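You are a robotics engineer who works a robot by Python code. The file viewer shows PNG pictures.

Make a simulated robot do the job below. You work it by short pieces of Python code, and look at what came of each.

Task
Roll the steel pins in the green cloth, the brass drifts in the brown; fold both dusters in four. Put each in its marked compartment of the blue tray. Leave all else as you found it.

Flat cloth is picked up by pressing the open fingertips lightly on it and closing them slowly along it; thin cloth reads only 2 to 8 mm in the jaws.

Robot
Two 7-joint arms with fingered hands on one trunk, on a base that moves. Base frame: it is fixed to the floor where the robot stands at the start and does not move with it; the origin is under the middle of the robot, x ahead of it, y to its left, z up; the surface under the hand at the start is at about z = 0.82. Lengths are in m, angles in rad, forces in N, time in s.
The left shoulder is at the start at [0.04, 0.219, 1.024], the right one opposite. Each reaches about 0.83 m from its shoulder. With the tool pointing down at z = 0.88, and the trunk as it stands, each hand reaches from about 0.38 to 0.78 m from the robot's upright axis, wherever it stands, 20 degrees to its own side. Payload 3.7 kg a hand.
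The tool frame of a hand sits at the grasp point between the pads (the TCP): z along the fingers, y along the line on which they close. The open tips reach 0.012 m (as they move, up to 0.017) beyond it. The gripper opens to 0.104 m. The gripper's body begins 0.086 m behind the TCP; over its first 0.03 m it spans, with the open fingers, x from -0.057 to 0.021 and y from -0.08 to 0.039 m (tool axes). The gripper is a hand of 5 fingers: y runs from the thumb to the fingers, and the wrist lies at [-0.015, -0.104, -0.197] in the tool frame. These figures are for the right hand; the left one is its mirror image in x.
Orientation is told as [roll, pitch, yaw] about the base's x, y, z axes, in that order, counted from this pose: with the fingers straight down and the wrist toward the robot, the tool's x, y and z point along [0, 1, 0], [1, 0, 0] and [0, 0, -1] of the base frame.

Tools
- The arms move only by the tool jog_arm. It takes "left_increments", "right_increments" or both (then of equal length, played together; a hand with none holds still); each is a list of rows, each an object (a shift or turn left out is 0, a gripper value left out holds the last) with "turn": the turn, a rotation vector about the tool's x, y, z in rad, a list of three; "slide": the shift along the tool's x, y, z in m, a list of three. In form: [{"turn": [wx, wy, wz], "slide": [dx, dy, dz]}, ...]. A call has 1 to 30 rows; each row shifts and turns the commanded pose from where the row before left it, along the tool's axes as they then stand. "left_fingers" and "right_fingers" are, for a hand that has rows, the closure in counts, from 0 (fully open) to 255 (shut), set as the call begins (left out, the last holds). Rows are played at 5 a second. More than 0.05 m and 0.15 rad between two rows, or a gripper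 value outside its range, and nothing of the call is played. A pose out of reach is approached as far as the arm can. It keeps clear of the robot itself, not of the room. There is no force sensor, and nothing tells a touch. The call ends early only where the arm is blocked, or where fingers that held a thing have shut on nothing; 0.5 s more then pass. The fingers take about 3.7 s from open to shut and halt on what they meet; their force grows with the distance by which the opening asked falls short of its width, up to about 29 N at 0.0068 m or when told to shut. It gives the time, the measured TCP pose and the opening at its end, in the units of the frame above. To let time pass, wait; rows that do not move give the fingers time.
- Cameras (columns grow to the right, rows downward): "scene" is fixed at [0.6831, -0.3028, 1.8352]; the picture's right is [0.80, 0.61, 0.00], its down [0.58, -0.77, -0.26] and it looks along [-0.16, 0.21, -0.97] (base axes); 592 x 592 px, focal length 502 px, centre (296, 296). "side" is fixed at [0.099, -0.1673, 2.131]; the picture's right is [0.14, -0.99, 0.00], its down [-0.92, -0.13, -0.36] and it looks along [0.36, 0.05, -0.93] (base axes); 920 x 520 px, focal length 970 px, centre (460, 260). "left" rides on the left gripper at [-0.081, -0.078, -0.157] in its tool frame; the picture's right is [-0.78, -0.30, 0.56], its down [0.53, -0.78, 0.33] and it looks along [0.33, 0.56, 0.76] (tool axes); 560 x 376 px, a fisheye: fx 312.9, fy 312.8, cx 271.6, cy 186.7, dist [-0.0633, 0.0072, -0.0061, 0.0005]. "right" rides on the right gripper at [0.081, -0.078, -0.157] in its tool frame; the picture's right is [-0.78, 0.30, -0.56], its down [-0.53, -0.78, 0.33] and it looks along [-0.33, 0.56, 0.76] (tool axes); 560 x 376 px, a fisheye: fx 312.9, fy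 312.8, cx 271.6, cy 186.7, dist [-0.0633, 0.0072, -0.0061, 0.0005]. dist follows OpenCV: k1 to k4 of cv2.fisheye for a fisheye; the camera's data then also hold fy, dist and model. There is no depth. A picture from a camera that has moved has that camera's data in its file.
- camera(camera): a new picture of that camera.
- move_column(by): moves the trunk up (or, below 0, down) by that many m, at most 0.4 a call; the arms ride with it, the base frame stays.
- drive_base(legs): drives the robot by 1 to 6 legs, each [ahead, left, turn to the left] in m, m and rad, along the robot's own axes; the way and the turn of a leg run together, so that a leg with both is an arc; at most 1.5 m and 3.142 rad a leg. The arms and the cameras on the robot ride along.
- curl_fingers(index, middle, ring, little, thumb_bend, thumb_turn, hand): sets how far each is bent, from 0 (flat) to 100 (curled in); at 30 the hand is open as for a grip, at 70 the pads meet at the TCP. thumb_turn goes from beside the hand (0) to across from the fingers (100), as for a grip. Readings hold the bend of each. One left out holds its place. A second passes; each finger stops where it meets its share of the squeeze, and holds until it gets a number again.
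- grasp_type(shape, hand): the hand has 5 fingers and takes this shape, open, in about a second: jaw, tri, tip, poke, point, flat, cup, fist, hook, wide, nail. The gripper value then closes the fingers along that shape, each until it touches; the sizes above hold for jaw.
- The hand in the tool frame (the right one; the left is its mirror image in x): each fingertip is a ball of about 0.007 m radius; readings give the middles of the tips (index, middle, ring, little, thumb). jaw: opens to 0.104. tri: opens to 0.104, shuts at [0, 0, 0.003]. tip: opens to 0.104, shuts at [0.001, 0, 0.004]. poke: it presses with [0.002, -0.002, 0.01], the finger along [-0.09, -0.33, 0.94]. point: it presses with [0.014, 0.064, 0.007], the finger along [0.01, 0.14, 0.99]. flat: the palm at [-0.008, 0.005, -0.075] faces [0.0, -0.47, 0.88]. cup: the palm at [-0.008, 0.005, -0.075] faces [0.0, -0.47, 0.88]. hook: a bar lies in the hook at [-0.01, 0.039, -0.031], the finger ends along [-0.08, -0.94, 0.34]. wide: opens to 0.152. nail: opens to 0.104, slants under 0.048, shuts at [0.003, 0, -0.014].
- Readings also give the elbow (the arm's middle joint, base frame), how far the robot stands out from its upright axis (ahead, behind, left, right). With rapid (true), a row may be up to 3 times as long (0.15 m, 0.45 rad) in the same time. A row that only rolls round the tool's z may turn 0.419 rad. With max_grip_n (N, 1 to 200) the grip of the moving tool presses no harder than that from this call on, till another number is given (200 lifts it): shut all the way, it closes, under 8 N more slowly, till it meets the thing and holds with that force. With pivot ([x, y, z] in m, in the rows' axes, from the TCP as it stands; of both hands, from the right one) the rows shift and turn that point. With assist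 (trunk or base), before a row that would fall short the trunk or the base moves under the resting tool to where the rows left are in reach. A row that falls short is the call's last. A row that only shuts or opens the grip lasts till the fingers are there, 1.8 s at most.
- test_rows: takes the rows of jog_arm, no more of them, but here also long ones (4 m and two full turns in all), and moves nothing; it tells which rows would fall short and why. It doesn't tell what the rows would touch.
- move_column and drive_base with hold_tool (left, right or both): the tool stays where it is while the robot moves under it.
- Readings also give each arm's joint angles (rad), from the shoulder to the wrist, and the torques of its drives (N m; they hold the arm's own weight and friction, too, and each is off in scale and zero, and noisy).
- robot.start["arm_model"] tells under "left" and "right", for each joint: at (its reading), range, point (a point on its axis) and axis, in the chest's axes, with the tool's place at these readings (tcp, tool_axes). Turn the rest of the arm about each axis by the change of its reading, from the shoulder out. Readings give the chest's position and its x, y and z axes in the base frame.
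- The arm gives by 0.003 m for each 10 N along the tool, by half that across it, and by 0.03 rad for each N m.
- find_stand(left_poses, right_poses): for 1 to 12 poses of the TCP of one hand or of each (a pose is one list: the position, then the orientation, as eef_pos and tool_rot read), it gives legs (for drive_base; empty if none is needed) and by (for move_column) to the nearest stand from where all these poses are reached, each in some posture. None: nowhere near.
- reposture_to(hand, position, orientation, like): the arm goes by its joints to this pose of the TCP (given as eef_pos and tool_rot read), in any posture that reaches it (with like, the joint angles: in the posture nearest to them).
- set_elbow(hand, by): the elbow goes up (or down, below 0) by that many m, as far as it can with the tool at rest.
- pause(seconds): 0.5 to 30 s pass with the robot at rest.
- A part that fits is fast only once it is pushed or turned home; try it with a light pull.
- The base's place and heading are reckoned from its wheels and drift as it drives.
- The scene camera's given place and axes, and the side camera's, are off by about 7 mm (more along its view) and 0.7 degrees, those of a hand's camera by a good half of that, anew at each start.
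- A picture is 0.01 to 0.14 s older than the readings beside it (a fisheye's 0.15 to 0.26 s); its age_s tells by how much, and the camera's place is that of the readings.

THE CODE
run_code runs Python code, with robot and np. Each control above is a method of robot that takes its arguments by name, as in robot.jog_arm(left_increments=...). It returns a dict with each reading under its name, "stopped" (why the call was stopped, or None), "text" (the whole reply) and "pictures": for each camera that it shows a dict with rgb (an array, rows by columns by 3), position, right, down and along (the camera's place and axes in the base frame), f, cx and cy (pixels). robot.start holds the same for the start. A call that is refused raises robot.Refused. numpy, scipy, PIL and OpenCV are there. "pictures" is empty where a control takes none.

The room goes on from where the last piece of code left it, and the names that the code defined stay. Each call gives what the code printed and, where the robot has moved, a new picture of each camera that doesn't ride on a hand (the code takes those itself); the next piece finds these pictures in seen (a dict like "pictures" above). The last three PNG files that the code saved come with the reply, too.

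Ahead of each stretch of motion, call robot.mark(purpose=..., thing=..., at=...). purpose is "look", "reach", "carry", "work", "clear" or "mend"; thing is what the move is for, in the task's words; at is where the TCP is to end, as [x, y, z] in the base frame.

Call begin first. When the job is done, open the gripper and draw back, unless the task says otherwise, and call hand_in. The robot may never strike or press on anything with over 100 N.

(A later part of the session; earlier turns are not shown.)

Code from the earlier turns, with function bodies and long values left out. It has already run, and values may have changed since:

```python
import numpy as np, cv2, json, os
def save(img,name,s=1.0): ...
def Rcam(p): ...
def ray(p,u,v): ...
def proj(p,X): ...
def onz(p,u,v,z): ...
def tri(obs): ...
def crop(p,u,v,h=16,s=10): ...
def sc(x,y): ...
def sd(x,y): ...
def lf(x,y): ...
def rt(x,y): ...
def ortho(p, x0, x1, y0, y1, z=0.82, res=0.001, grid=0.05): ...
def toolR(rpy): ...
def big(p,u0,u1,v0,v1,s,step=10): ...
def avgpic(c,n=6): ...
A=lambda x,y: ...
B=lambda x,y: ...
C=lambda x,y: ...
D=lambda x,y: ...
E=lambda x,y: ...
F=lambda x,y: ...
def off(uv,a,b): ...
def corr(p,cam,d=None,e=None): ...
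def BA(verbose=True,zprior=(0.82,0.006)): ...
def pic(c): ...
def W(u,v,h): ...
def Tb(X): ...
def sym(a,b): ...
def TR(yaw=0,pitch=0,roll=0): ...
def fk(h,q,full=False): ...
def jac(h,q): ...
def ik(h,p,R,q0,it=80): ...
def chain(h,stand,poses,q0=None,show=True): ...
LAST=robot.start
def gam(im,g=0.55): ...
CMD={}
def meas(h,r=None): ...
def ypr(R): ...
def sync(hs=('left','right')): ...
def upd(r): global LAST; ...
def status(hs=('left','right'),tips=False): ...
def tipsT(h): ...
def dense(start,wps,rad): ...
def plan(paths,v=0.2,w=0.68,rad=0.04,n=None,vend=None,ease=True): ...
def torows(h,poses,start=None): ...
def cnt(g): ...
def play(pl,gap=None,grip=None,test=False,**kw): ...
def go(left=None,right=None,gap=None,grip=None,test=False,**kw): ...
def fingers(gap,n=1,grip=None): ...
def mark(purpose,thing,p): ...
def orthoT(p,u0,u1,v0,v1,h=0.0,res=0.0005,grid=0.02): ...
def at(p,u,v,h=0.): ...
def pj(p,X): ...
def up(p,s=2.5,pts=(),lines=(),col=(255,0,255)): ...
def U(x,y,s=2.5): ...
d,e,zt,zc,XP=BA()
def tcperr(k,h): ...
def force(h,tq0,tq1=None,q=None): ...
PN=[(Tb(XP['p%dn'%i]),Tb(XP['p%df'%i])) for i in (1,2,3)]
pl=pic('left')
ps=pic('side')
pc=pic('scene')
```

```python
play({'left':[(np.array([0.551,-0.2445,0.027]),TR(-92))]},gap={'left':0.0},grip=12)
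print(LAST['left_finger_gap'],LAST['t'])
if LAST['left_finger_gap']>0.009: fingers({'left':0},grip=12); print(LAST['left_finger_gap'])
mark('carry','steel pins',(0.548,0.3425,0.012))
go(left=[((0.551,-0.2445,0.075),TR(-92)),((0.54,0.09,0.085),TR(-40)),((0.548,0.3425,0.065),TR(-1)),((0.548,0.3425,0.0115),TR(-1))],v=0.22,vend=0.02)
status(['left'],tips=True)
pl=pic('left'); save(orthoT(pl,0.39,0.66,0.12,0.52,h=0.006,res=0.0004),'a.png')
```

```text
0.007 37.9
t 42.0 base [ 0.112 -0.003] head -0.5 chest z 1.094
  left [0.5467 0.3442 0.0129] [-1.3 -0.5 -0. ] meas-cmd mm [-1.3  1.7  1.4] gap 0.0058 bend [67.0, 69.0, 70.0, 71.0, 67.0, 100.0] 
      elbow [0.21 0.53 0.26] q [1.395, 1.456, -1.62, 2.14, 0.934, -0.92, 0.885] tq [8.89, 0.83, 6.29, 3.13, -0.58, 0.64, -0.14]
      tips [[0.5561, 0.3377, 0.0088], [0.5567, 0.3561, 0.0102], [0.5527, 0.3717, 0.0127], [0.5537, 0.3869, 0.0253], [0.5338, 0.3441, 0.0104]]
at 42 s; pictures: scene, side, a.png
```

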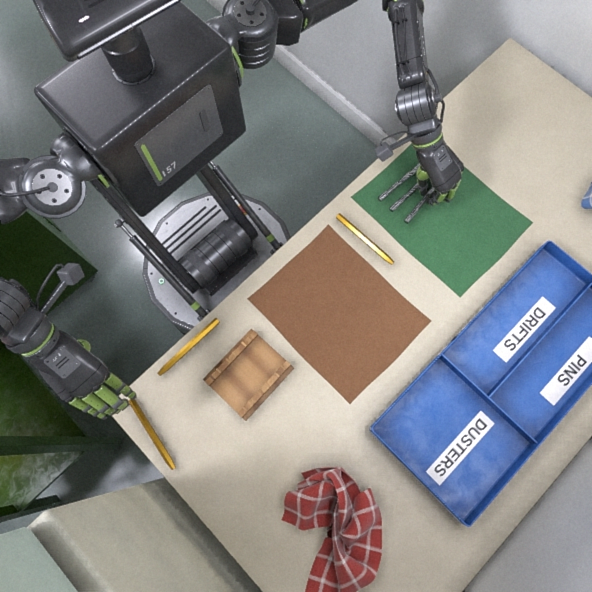

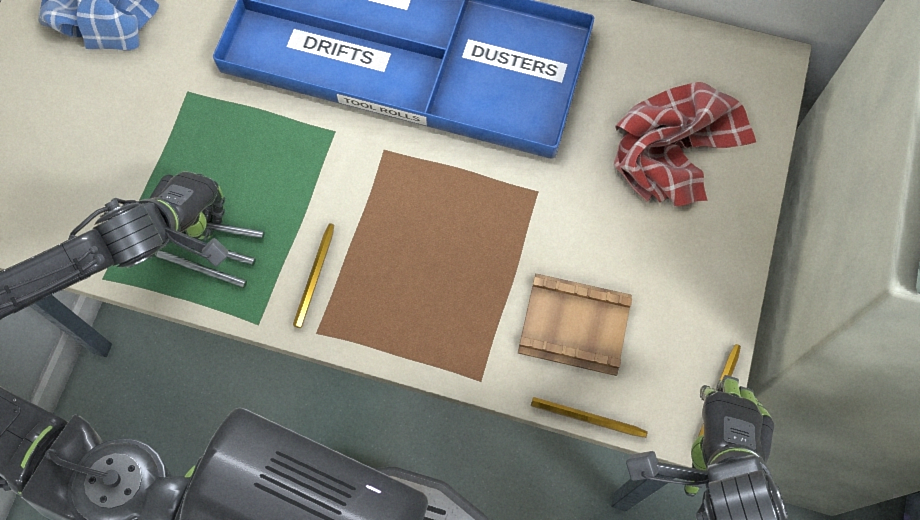

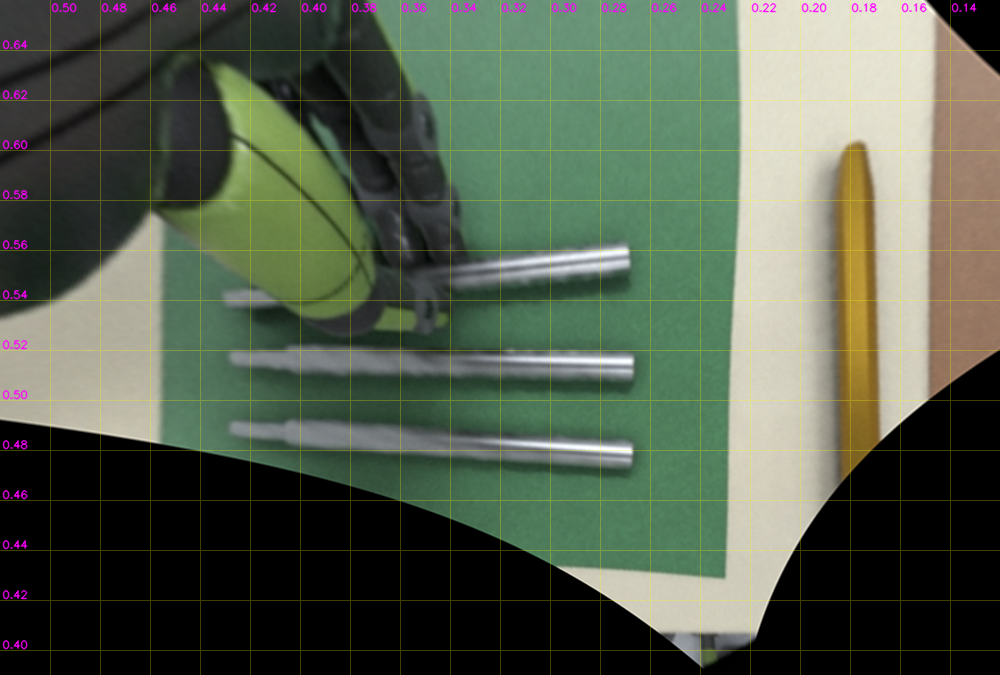

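```python
mark('clear','steel pins',(0.548,0.3425,0.035))
fingers({'left':0.018})
go(left=[((0.548,0.3425,0.034),TR(-1))],v=0.1,vend=0.08)
mark('work','steel pins',(0.515,0.344,0.0135))
go(left=[((0.515,0.344,0.034),TR(-1))],v=0.1,gap={'left':0.094},n=13)
go(left=[((0.515,0.344,0.0125),TR(-1))],v=0.08)
status(['left'],tips=True)
pl=pic('left'); save(orthoT(pl,0.39,0.66,0.12,0.52,h=0.006,res=0.0004),'a.png')
fingers({'left':0.055},grip=8)
status(['left'],tips=True)
pl=pic('left'); save(up(pl,2.0),'b.png')
```

```text
t 48.7 base [ 0.112 -0.003] head -0.5 chest z 1.094
  left [0.5143 0.3449 0.0125] [-1.2 -0.4  0. ] meas-cmd mm [-0.7  0.9  0. ] gap 0.096 bend [33.0, 34.0, 34.0, 34.0, 33.0, 98.0] 
      elbow [0.18 0.54 0.27] q [1.36, 1.545, -1.607, 2.244, 0.899, -0.916, 0.913] tq [7.41, 0.93, 7.05, 2.73, -0.75, 0.77, -0.15]
      tips [[0.5676, 0.3377, 0.008], [0.5693, 0.3542, 0.009], [0.5689, 0.3716, 0.0125], [0.5692, 0.3873, 0.0303], [0.459, 0.3462, 0.009]]
t 50.6 base [ 0.112 -0.003] head -0.5 chest z 1.094
  left [0.5143 0.3453 0.0128] [-1.3 -0.4 -0. ] meas-cmd mm [-0.7  1.3  0.3] gap 0.0554 bend [48.0, 49.0, 49.0, 48.0, 49.0, 100.0] 
      elbow [0.18 0.54 0.27] q [1.36, 1.546, -1.607, 2.243, 0.901, -0.915, 0.909] tq [7.76, 1.32, 6.38, 3.58, -0.54, 0.51, -0.17]
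      tips [[0.5507, 0.3383, 0.0091], [0.5494, 0.3553, 0.0089], [0.5489, 0.3725, 0.0126], [0.553, 0.3875, 0.0245], [0.4785, 0.3457, 0.0094]]
at 51 s; pictures: scene, side, a.png, b.png
```

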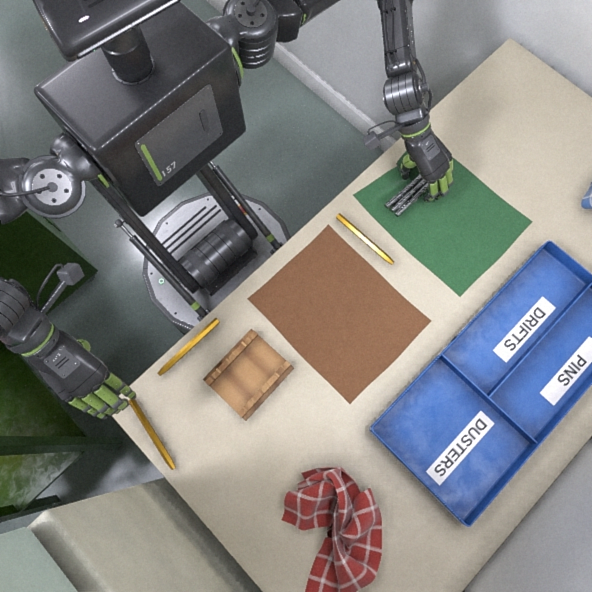

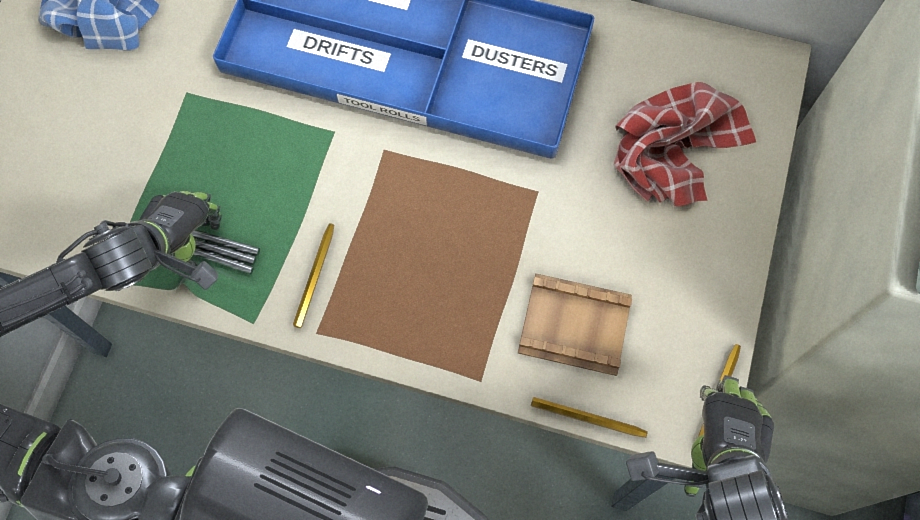

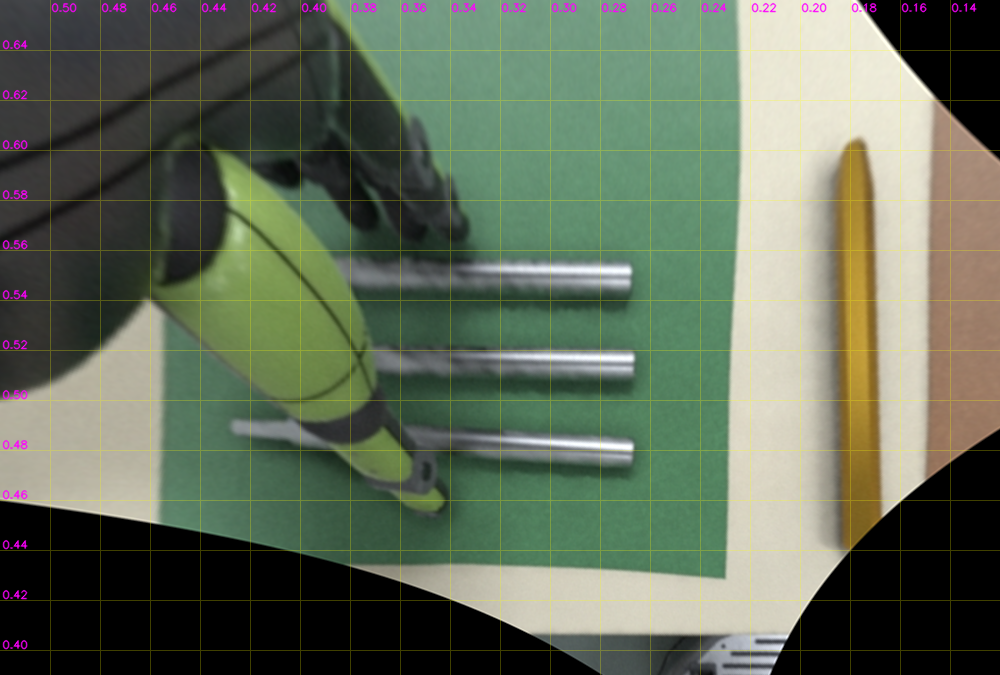

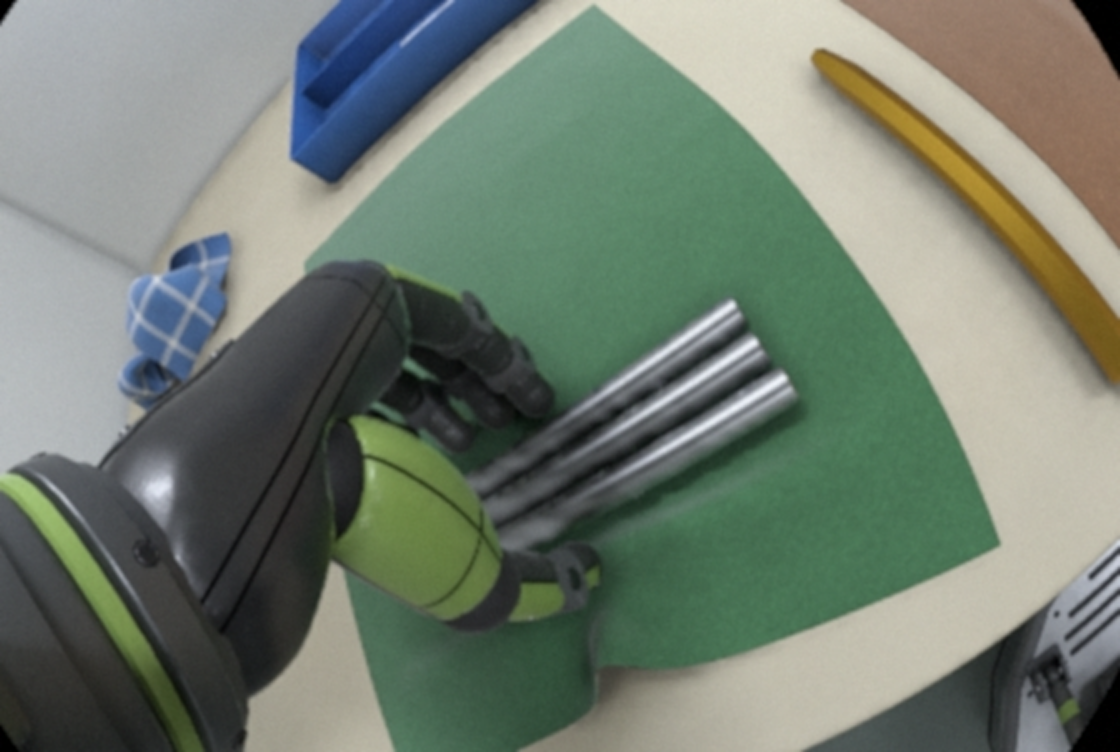

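```python
save(orthoT(pl,0.39,0.66,0.12,0.52,h=0.006,res=0.0004),'a.png')
mark('mend','green cloth',(0.504,0.344,0.0125))
go(left=[((0.504,0.344,0.0125),TR(-1))],v=0.0135,ease=False,gap={'left':0.076})
status(['left'],tips=True)
mark('clear','green cloth',(0.49,0.36,0.06))
go(left=[((0.504,0.344,0.04),TR(-1)),((0.48,0.40,0.07),TR(-10))],v=0.12)
pl=pic('left'); save(orthoT(pl,0.39,0.66,0.12,0.52,h=0.004,res=0.0004),'b.png')
for st in [(0.08,0.15,1.095,0),(0.08,0.2,1.095,0),(0.10,0.12,1.095,15),(0.08,0.25,1.095,0)]:
    print(st)
    chain('left',st,[((0.46,0.447,0.012),TR(-15)),((0.58,0.447,0.012),TR(-15)),((0.50,0.349,0.0),TR(0,-28)),((0.72,0.349,0.0),TR(0,-28))])
    chain('right',st,[((0.46,0.25,0.012),TR(15)),((0.58,0.25,0.012),TR(15))])
```

```text
t 52.0 base [ 0.112 -0.003] head -0.5 chest z 1.094
  left [0.5037 0.3458 0.0124] [-1.2 -0.5  0. ] meas-cmd mm [-0.3  1.8 -0.1] gap 0.0761 bend [41.0, 40.0, 41.0, 41.0, 41.0, 99.0] 
      elbow [0.17 0.54 0.27] q [1.349, 1.578, -1.609, 2.276, 0.885, -0.909, 0.918] tq [6.6, 1.68, 6.27, 3.3, -0.62, 0.6, -0.14]
      tips [[0.5489, 0.3391, 0.0088], [0.5508, 0.3556, 0.0088], [0.5497, 0.3735, 0.0127], [0.5508, 0.3879, 0.0265], [0.4574, 0.3471, 0.0089]]
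(0.08, 0.15, 1.095, 0)
   left [0.46  0.447 0.012] err 0.000 margin 0.19 [ 1.27  1.52 -1.54  2.33  0.94 -0.87  0.75] elbow [0.15 0.69 0.26]
   left [0.58  0.447 0.012] err 0.000 margin 0.62 [ 1.25  1.2  -1.4   1.9   1.1  -0.91  0.55] elbow [0.25 0.66 0.24]
   left [0.5   0.349 0.   ] err 0.000 margin 0.07 [ 0.72  1.09 -1.36  2.44 -0.22 -1.32  1.52] elbow [0.23 0.64 0.16]
   left [0.72  0.349 0.   ] err 0.000 margin 0.86 [ 0.99  0.74 -1.24  1.65  0.11 -0.91  1.26] elbow [0.33 0.57 0.15]
   right [0.46  0.25  0.012] err 0.000 margin 0.45 [ 1.65  0.04 -1.86  1.95 -2.26  1.38 -1.33] elbow [ 0.44 -0.06  0.3 ]
   right [0.58  0.25  0.012] err 0.000 margin 0.47 [ 1.63  0.07 -1.85  1.56 -2.18  1.14 -1.69] elbow [ 0.44 -0.07  0.29]
(0.08, 0.2, 1.095, 0)
   left [0.46  0.447 0.012] err 0.000 margin 0.12 [ 1.28  1.37 -1.54  2.39  0.82 -1.01  0.95] elbow [0.2  0.73 0.25]
   left [0.58  0.447 0.012] err 0.000 margin 0.57 [ 1.27  1.1  -1.42  1.95  0.99 -0.99  0.72] elbow [0.27 0.69 0.23]
   left [0.5   0.349 0.   ] err 0.000 margin 0.09 [ 0.72  0.88 -1.36  2.42 -0.25 -1.49  1.45] elbow [0.26 0.65 0.12]
   left [0.72  0.349 0.   ] err 0.000 margin 0.88 [ 0.98  0.62 -1.22  1.64  0.06 -1.01  1.26] elbow [0.35 0.59 0.13]
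   right [0.46  0.25  0.012] err 0.000 margin 0.42 [ 1.62  0.21 -1.85  2.1  -2.32  1.4  -1.37] elbow [ 0.43 -0.07  0.29]
   right [0.58  0.25  0.012] err 0.000 margin 0.63 [ 1.62  0.22 -1.85  1.69 -2.22  1.13 -1.7 ] elbow [ 0.43 -0.07  0.29]
(0.1, 0.12, 1.095, 15)
   left [0.46  0.447 0.012] err 0.000 margin 0.36 [ 1.32  1.22 -1.52  2.15  1.07 -0.89  0.55] elbow [0.12 0.66 0.24]
   left [0.58  0.447 0.012] err 0.000 margin 0.82 [ 1.3   0.89 -1.41  1.7   1.19 -0.93  0.35] elbow [0.22 0.62 0.22]
   left [0.5   0.349 0.   ] err 0.000 margin 0.19 [ 0.76  0.92 -1.31  2.33 -0.11 -1.13  1.32] elbow [0.16 0.61 0.13]
   left [0.72  0.349 0.   ] err 0.000 margin 0.87 [ 1.04  0.47 -1.26  1.47  0.18 -0.78  1.08] elbow [0.29 0.53 0.13]
   right [0.46  0.25  0.012] err 0.000 margin 0.42 [ 1.72  0.14 -1.94  2.09 -2.21  1.47 -1.07] elbow [ 0.5  -0.03  0.32]
   right [0.58  0.25  0.012] err 0.000 margin 0.64 [ 1.66  0.29 -1.9   1.78 -2.22  1.27 -1.45] elbow [ 0.51 -0.07  0.3 ]
(0.08, 0.25, 1.095, 0)
   left [0.46  0.447 0.012] err 0.000 margin 0.09 [ 1.29  1.19 -1.55  2.42  0.74 -1.16  1.12] elbow [0.25 0.76 0.24]
   left [0.58  0.447 0.012] err 0.000 margin 0.54 [ 1.29  0.98 -1.44  1.97  0.91 -1.07  0.86] elbow [0.31 0.72 0.22]
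   left [0.5   0.349 0.   ] err 0.000 margin 0.15 [ 0.69  0.67 -1.34  2.36 -0.29 -1.62  1.37] elbow [0.29 0.65 0.08]
   left [0.72  0.349 0.   ] err 0.000 margin 0.88 [ 0.95  0.48 -1.19  1.59  0.   -1.09  1.23] elbow [0.36 0.6  0.11]
   right [0.46  0.25  0.012] err 0.000 margin 0.30 [ 1.56  0.4  -1.81  2.22 -2.38  1.42 -1.46] elbow [ 0.42 -0.07  0.27]
   right [0.58  0.25  0.012] err 0.000 margin 0.61 [ 1.6   0.39 -1.82  1.8  -2.26  1.13 -1.76] elbow [ 0.42 -0.07  0.28]
at 53 s; pictures: scene, side, a.png, b.png
```

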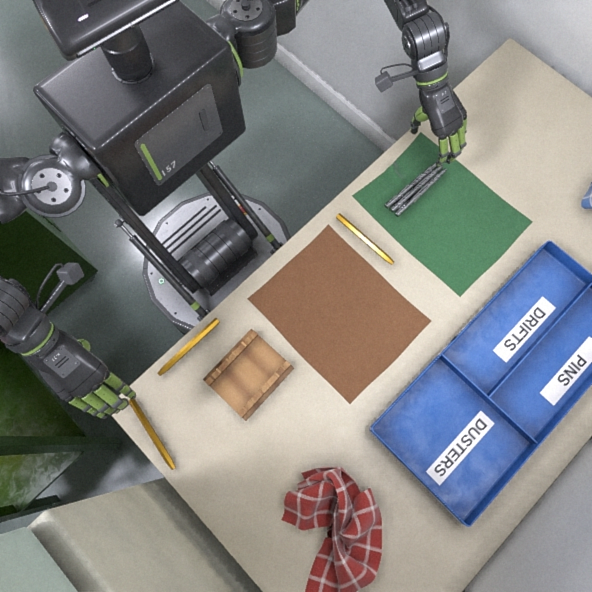

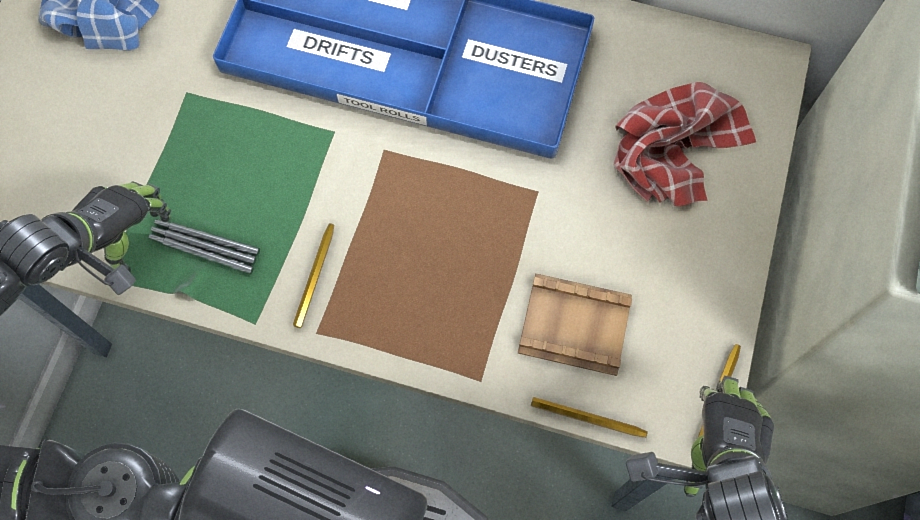

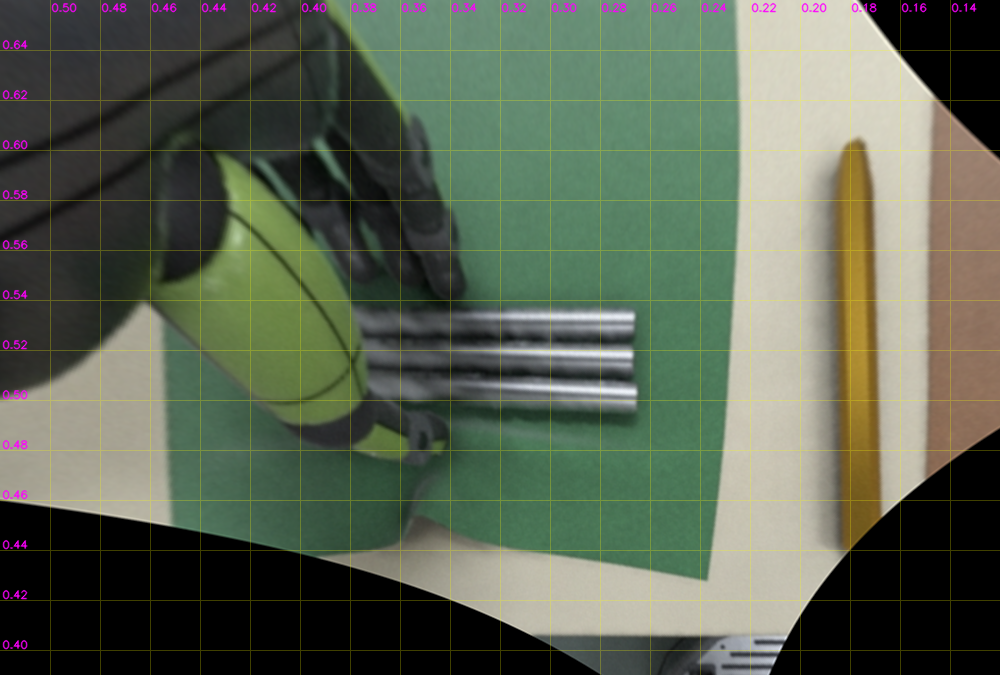

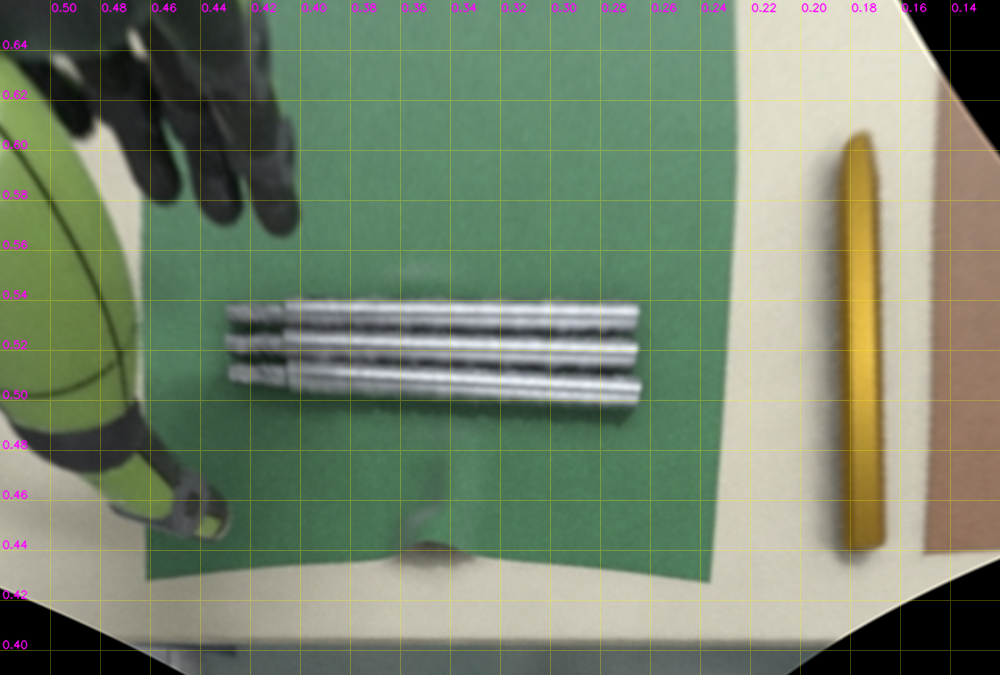

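```python
for st in [(0.06,0.12,1.095,0),(0.08,0.12,1.095,8),(0.06,0.14,1.095,8),(0.09,0.10,1.095,12)]:
    print(st)
    chain('left',st,[((0.46,0.447,0.012),TR(-15)),((0.58,0.447,0.012),TR(-15)),((0.47,0.342,-0.052),TR(0,-27)),((0.72,0.342,-0.04),TR(0,-27))])
    chain('right',st,[((0.46,0.25,0.012),TR(15)),((0.58,0.25,0.012),TR(15))])
```

```text
(0.06, 0.12, 1.095, 0)
   left [0.46  0.447 0.012] err 0.000 margin 0.30 [ 1.29  1.53 -1.53  2.21  1.06 -0.81  0.6 ] elbow [0.13 0.66 0.27]
   left [0.58  0.447 0.012] err 0.000 margin 0.74 [ 1.26  1.2  -1.4   1.77  1.2  -0.87  0.4 ] elbow [0.23 0.63 0.24]
   left [ 0.47   0.342 -0.052] err 0.000 margin 0.17 [ 0.57  1.14 -1.35  2.34 -0.38 -1.19  1.62] elbow [0.18 0.62 0.15]
   left [ 0.72   0.342 -0.04 ] err 0.000 margin 1.03 [ 0.96  0.72 -1.24  1.48  0.08 -0.76  1.26] elbow [0.31 0.53 0.14]
   right [0.46  0.25  0.012] err 0.000 margin 0.37 [ 1.63 -0.03 -1.84  1.8  -2.24  1.34 -1.41] elbow [ 0.41 -0.07  0.29]
   right [0.58  0.25  0.012] err 0.000 margin 0.37 [ 1.6  -0.03 -1.83  1.38 -2.14  1.11 -1.77] elbow [ 0.41 -0.07  0.28]
(0.08, 0.12, 1.095, 8)
   left [0.46  0.447 0.012] err 0.000 margin 0.33 [ 1.3   1.36 -1.52  2.18  1.06 -0.86  0.58] elbow [0.13 0.66 0.25]
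   left [0.58  0.447 0.012] err 0.000 margin 0.78 [ 1.29  1.03 -1.41  1.73  1.19 -0.91  0.38] elbow [0.22 0.63 0.23]
   left [ 0.47   0.342 -0.052] err 0.000 margin 0.20 [ 0.57  1.01 -1.32  2.32 -0.34 -1.14  1.48] elbow [0.15 0.61 0.12]
   left [ 0.72   0.342 -0.04 ] err 0.000 margin 0.95 [ 0.97  0.55 -1.25  1.43  0.1  -0.74  1.17] elbow [0.3  0.52 0.12]
   right [0.46  0.25  0.012] err 0.000 margin 0.48 [ 1.68  0.08 -1.89  1.96 -2.23  1.41 -1.23] elbow [ 0.46 -0.05  0.3 ]
   right [0.58  0.25  0.012] err 0.000 margin 0.54 [ 1.64  0.14 -1.87  1.6  -2.19  1.19 -1.59] elbow [ 0.47 -0.07  0.29]
(0.06, 0.14, 1.095, 8)
   left [0.46  0.447 0.012] err 0.000 margin 0.37 [ 1.32  1.26 -1.52  2.14  1.03 -0.9   0.64] elbow [0.14 0.67 0.25]
   left [0.58  0.447 0.012] err 0.000 margin 0.84 [ 1.3   0.94 -1.41  1.67  1.17 -0.92  0.41] elbow [0.23 0.63 0.22]
   left [ 0.47   0.342 -0.052] err 0.000 margin 0.25 [ 0.62  0.92 -1.33  2.26 -0.3  -1.17  1.44] elbow [0.16 0.62 0.11]
   left [ 0.72   0.342 -0.04 ] err 0.000 margin 0.86 [ 1.    0.46 -1.25  1.32  0.1  -0.73  1.16] elbow [0.3  0.52 0.12]
   right [0.46  0.25  0.012] err 0.000 margin 0.54 [ 1.65  0.17 -1.87  1.97 -2.26  1.4  -1.31] elbow [ 0.45 -0.06  0.29]
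   right [0.58  0.25  0.012] err 0.000 margin 0.61 [ 1.63  0.2  -1.86  1.59 -2.19  1.16 -1.66] elbow [ 0.45 -0.07  0.29]
(0.09, 0.1, 1.095, 12)
   left [0.46  0.447 0.012] err 0.000 margin 0.39 [ 1.31  1.31 -1.52  2.12  1.13 -0.84  0.47] elbow [0.11 0.64 0.25]
   left [0.58  0.447 0.012] err 0.000 margin 0.84 [ 1.29  0.97 -1.4   1.67  1.24 -0.9   0.29] elbow [0.22 0.61 0.23]
   left [ 0.47   0.342 -0.052] err 0.000 margin 0.22 [ 0.56  1.02 -1.29  2.29 -0.31 -1.04  1.43] elbow [0.13 0.6  0.12]
   left [ 0.72   0.342 -0.04 ] err 0.000 margin 0.91 [ 0.98  0.51 -1.25  1.39  0.13 -0.69  1.11] elbow [0.29 0.51 0.12]
   right [0.46  0.25  0.012] err 0.000 margin 0.46 [ 1.7   0.06 -1.91  1.96 -2.2   1.44 -1.16] elbow [ 0.48 -0.04  0.31]
   right [0.58  0.25  0.012] err 0.000 margin 0.57 [ 1.65  0.16 -1.88  1.64 -2.19  1.23 -1.52] elbow [ 0.49 -0.07  0.3 ]
at 53 s; pictures: none, as the robot has not moved
```

```python
mark('reach','green cloth',(0.458,0.441,0.03))
upd(robot.drive_base(legs=[[-0.05,0.123,0.0]],hold_tool='left')); sync(); status()
Lw=[((0.458,0.441,0.032),TR(-15))]; Rw=[((0.45,0.05,0.12),TR(10)),((0.457,0.257,0.07),TR(15)),((0.457,0.257,0.032),TR(15))]
go(left=Lw,right=Rw,test=True)
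```

```text
t 56.8 base [0.065 0.122] head 0.0 chest z 1.095
  left [0.4785 0.4021 0.0696] [-9.8  0.   0. ] meas-cmd mm [0. 0. 0.] gap 0.0756 bend [41.0, 41.0, 41.0, 41.0, 41.0, 99.0] 
      elbow [0.18 0.65 0.27] q [1.522, 1.386, -1.552, 2.279, 1.08, -1.089, 0.841] tq [10.76, -0.38, 6.4, 1.95, -0.78, 0.66, -0.06]
  right [ 0.3577 -0.2447  0.1583] [ 0.1 -0.1  0.2] meas-cmd mm [0. 0. 0.] gap 0.1037 bend [30.0, 30.0, 30.0, 30.0, 30.0, 97.0] 
      elbow [-0.02 -0.37  0.38] q [0.923, 2.136, -0.764, 2.477, -1.527, 0.887, -2.548] tq [1.2, 6.71, 5.5, -2.6, -0.3, -0.64, -0.02]
right hand would fall short: row 2, 3, 4, 5, 6 (row 2: joint 4 at its end (1 is at the shoulder); short by 0.022 m and 0.017 rad; another posture of the arm reaches the last pose; with assist the robot looks for a place from which the rows are in reach)
left fingertips at the last pose, as now bent (base frame): [[0.554, 0.35, 0.848], [0.561, 0.365, 0.848], [0.567, 0.381, 0.852], [0.575, 0.394, 0.866], [0.473, 0.391, 0.849]]
right fingertips at the last pose, as now bent (base frame): [[0.546, 0.203, 0.848], [0.549, 0.186, 0.847], [0.551, 0.169, 0.851], [0.551, 0.154, 0.87], [0.431, 0.183, 0.849]]
at 57 s; pictures: scene, side
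```

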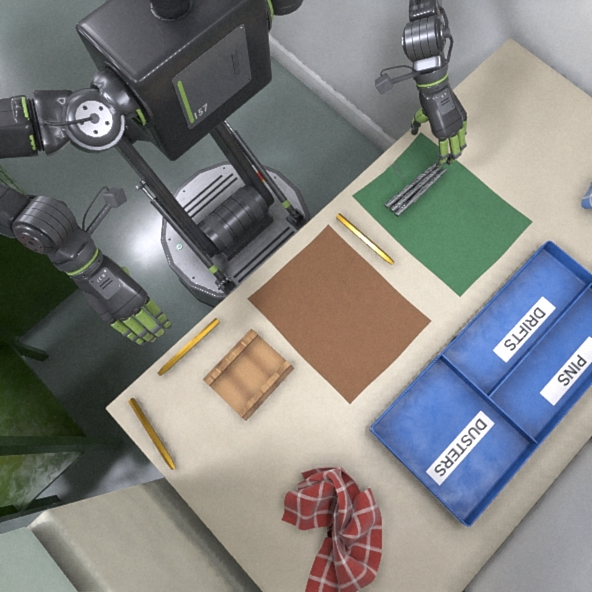

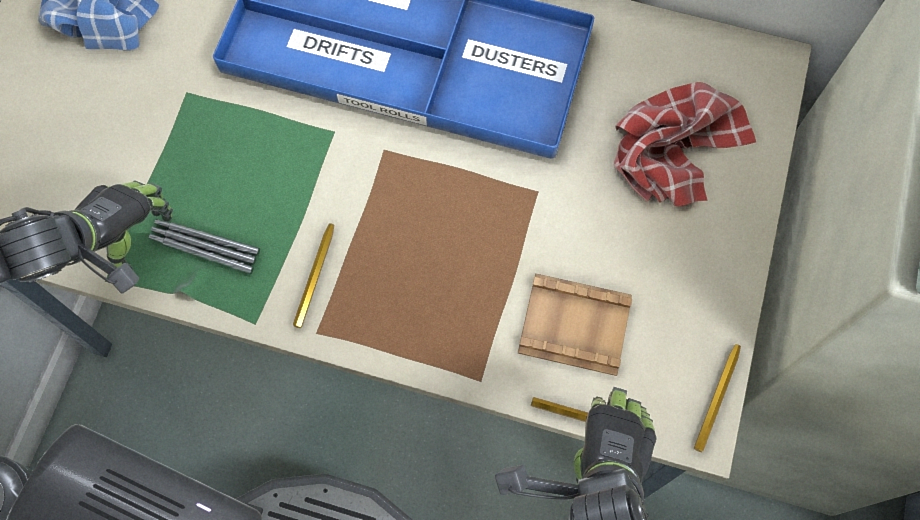

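```python
def ok(left=None,right=None,**kw):
    paths={h:w for h,w in (('left',left),('right',right)) if w is not None}
    pl_=plan(paths,**kw); N=len(next(iter(pl_.values())))
    if N>30:
        ix=np.round(np.linspace(0,N-1,30)).astype(int); pl_={h:[pl_[h][i] for i in ix] for h in pl_}
    r=robot.test_rows(**{h+'_increments':torows(h,pl_[h]) for h in pl_})
    t='\n'.join(l for l in r['text'].split('\n') if 'fingertips' not in l)
    good='short' not in t or 'no row' in t.lower()
    if not good: print(t[:900])
    return good,t
Rw=[((0.47,-0.17,0.14),TR(3)),((0.48,0.05,0.11),TR(10)),((0.457,0.257,0.07),TR(15)),((0.457,0.257,0.032),TR(15))]
g,t=ok(left=Lw,right=Rw,rad=0.08); print(g,t)
if g:
    go(left=Lw,right=Rw,gap={'left':0.03,'right':0.03},rad=0.08,v=0.22)
    status(tips=True)
    pl=pic('left'); pr=pic('right')
    save(np.vstack([up(pl,1.8,pts=list(tipsT('left'))+list(tipsT('right'))),up(pr,1.8,pts=list(tipsT('left'))+list(tipsT('right')))]),'a.png')
    save(np.vstack([orthoT(p,0.39,0.6,0.14,0.52,h=0.002,res=0.0004) for p in (pl,pr)]),'b.png')
```

```text
True every row is in reach
t 61.2 base [0.065 0.122] head 0.0 chest z 1.095
  left [0.4579 0.4407 0.0327] [-15.3   0.    0.1] meas-cmd mm [-0.1 -0.3  0.7] gap 0.0322 bend [59.0, 58.0, 58.0, 58.0, 57.0, 100.0] 
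      elbow [0.13 0.66 0.27] q [1.44, 1.539, -1.611, 2.264, 1.096, -0.885, 0.616] tq [8.49, 0.68, 5.98, 2.78, -0.54, 0.96, -0.14]
      tips [[0.4773, 0.43, 0.0288], [0.4822, 0.4447, 0.0277], [0.4865, 0.4622, 0.0314], [0.4932, 0.4744, 0.0444], [0.4348, 0.447, 0.0291]]
  right [0.458  0.2552 0.0312] [14.9  0.1 -0.2] meas-cmd mm [ 1.  -1.8 -0.8] gap 0.0307 bend [58.0, 59.0, 58.0, 59.0, 58.0, 100.0] 
      elbow [ 0.41 -0.07  0.21] q [1.363, -0.002, -1.546, 1.824, -2.412, 1.623, -1.628] tq [14.1, -0.95, 6.8, 0.83, -0.75, -0.08, -0.02]
      tips [[0.4778, 0.2667, 0.0268], [0.4822, 0.2509, 0.027], [0.4876, 0.2351, 0.031], [0.4929, 0.2213, 0.0434], [0.435, 0.2502, 0.0281]]
at 61 s; pictures: scene, side, a.png, b.png
```

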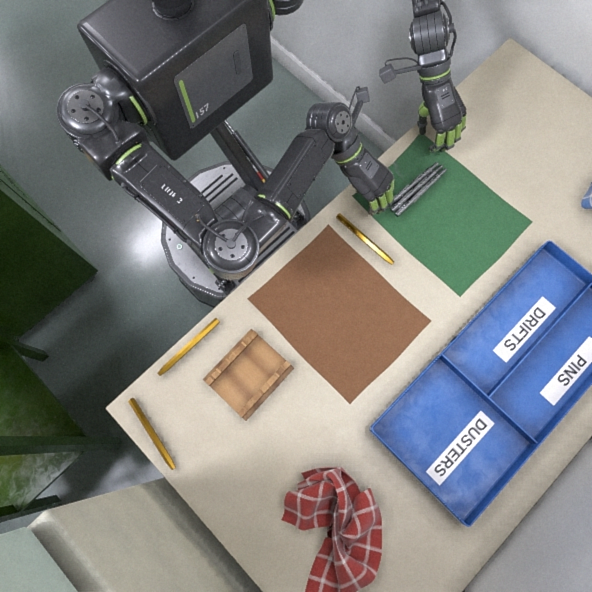

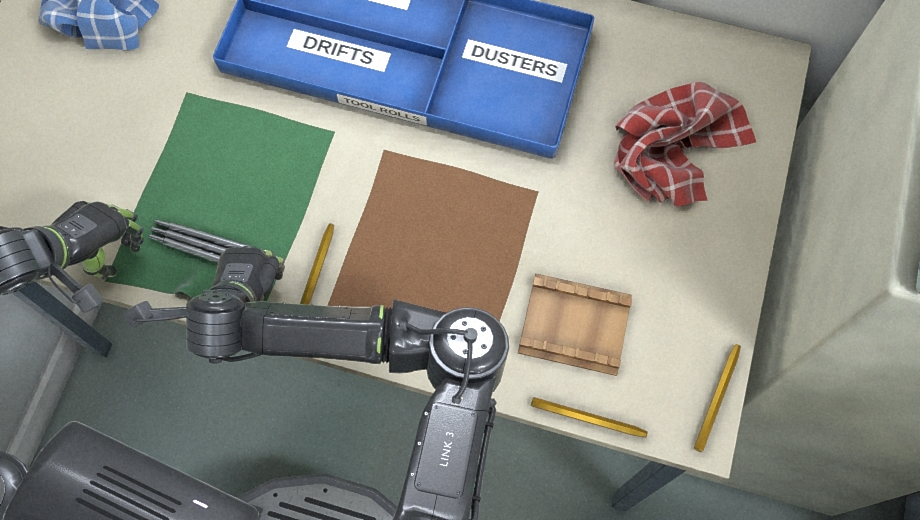

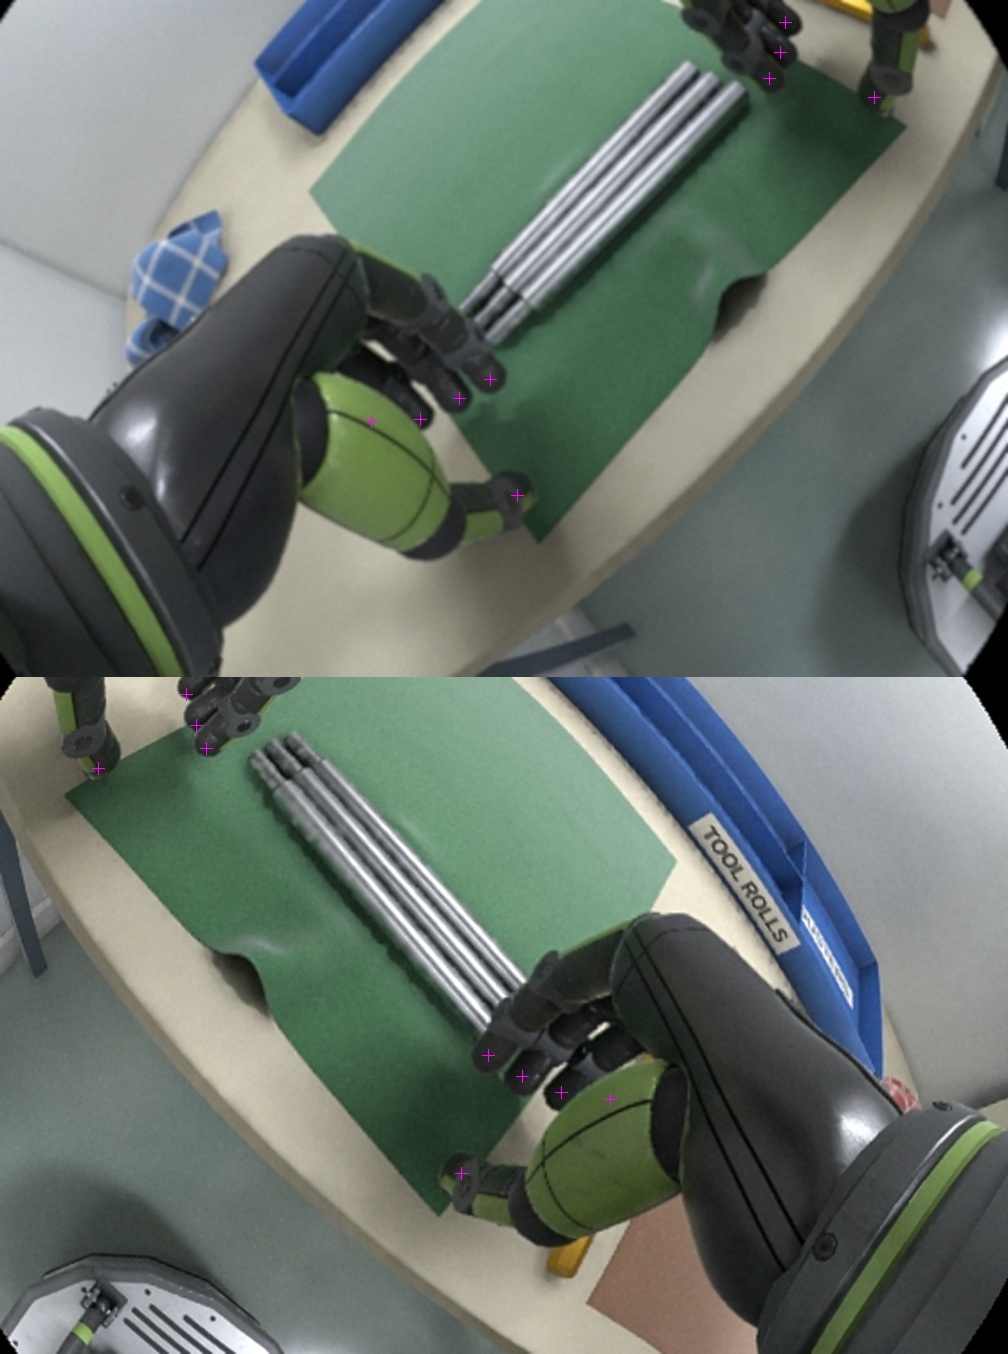

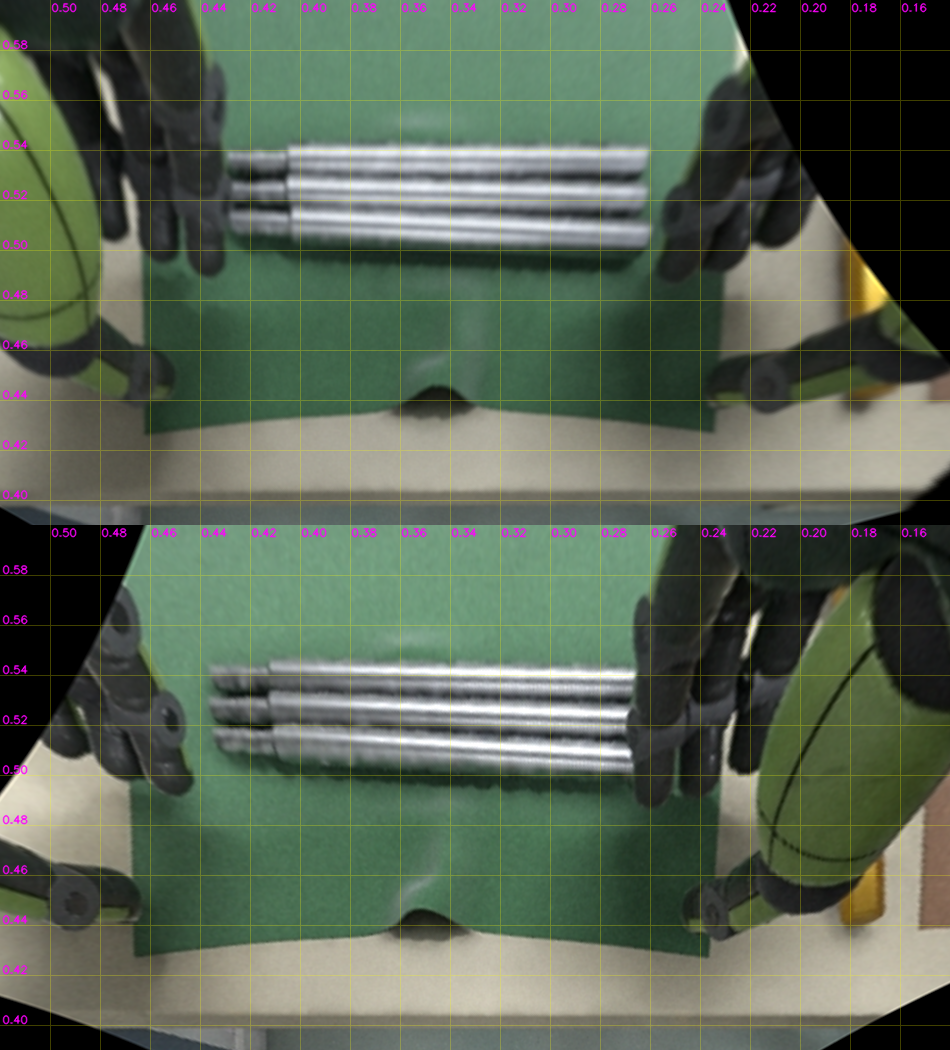

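```python
tq={h:LAST[h+'_joint torques'] for h in CMD}
mark('reach','green cloth',(0.458,0.441,0.011))
go(left=[((0.458,0.441,0.0095),TR(-15))],right=[((0.4565,0.257,0.0105),TR(15))],v=0.05,vend=0.02)
status(tips=True)
for h in CMD: print(h,force(h,tq[h]))
pl=pic('left'); pr=pic('right')
save(np.vstack([up(pl,1.8),up(pr,1.8)]),'a.png')
```

```text
t 62.3 base [0.065 0.122] head 0.0 chest z 1.096
  left [0.4578 0.4402 0.0128] [-15.3  -0.4   0.1] meas-cmd mm [-0.2 -0.8  3.3] gap 0.0322 bend [59.0, 59.0, 59.0, 58.0, 57.0, 100.0] 
      elbow [0.13 0.66 0.27] q [1.389, 1.529, -1.641, 2.248, 1.018, -0.824, 0.653] tq [5.6, 1.21, 4.33, 3.25, -0.33, 0.16, -0.22]
      tips [[0.4772, 0.4296, 0.009], [0.4821, 0.4443, 0.008], [0.4863, 0.4618, 0.0116], [0.493, 0.474, 0.0247], [0.4356, 0.4463, 0.0097]]
  right [0.4576 0.256  0.0146] [14.9 -0.3 -0.1] meas-cmd mm [ 1.1 -1.   4.1] gap 0.0314 bend [59.0, 59.0, 58.0, 59.0, 58.0, 100.0] 
      elbow [ 0.41 -0.08  0.2 ] q [1.34, 0.0, -1.581, 1.813, -2.449, 1.593, -1.614] tq [10.02, -1.37, 3.62, 0.34, 0.3, 0.07, -0.03]
      tips [[0.4774, 0.2675, 0.0104], [0.4818, 0.2517, 0.0105], [0.4872, 0.2358, 0.0145], [0.4924, 0.222, 0.0269], [0.4346, 0.2509, 0.0114]]
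left [ 3.6048 -0.5463  3.6732]
right [ 0.7921 -1.9251 10.4472]
at 62 s; pictures: scene, side, a.png
```

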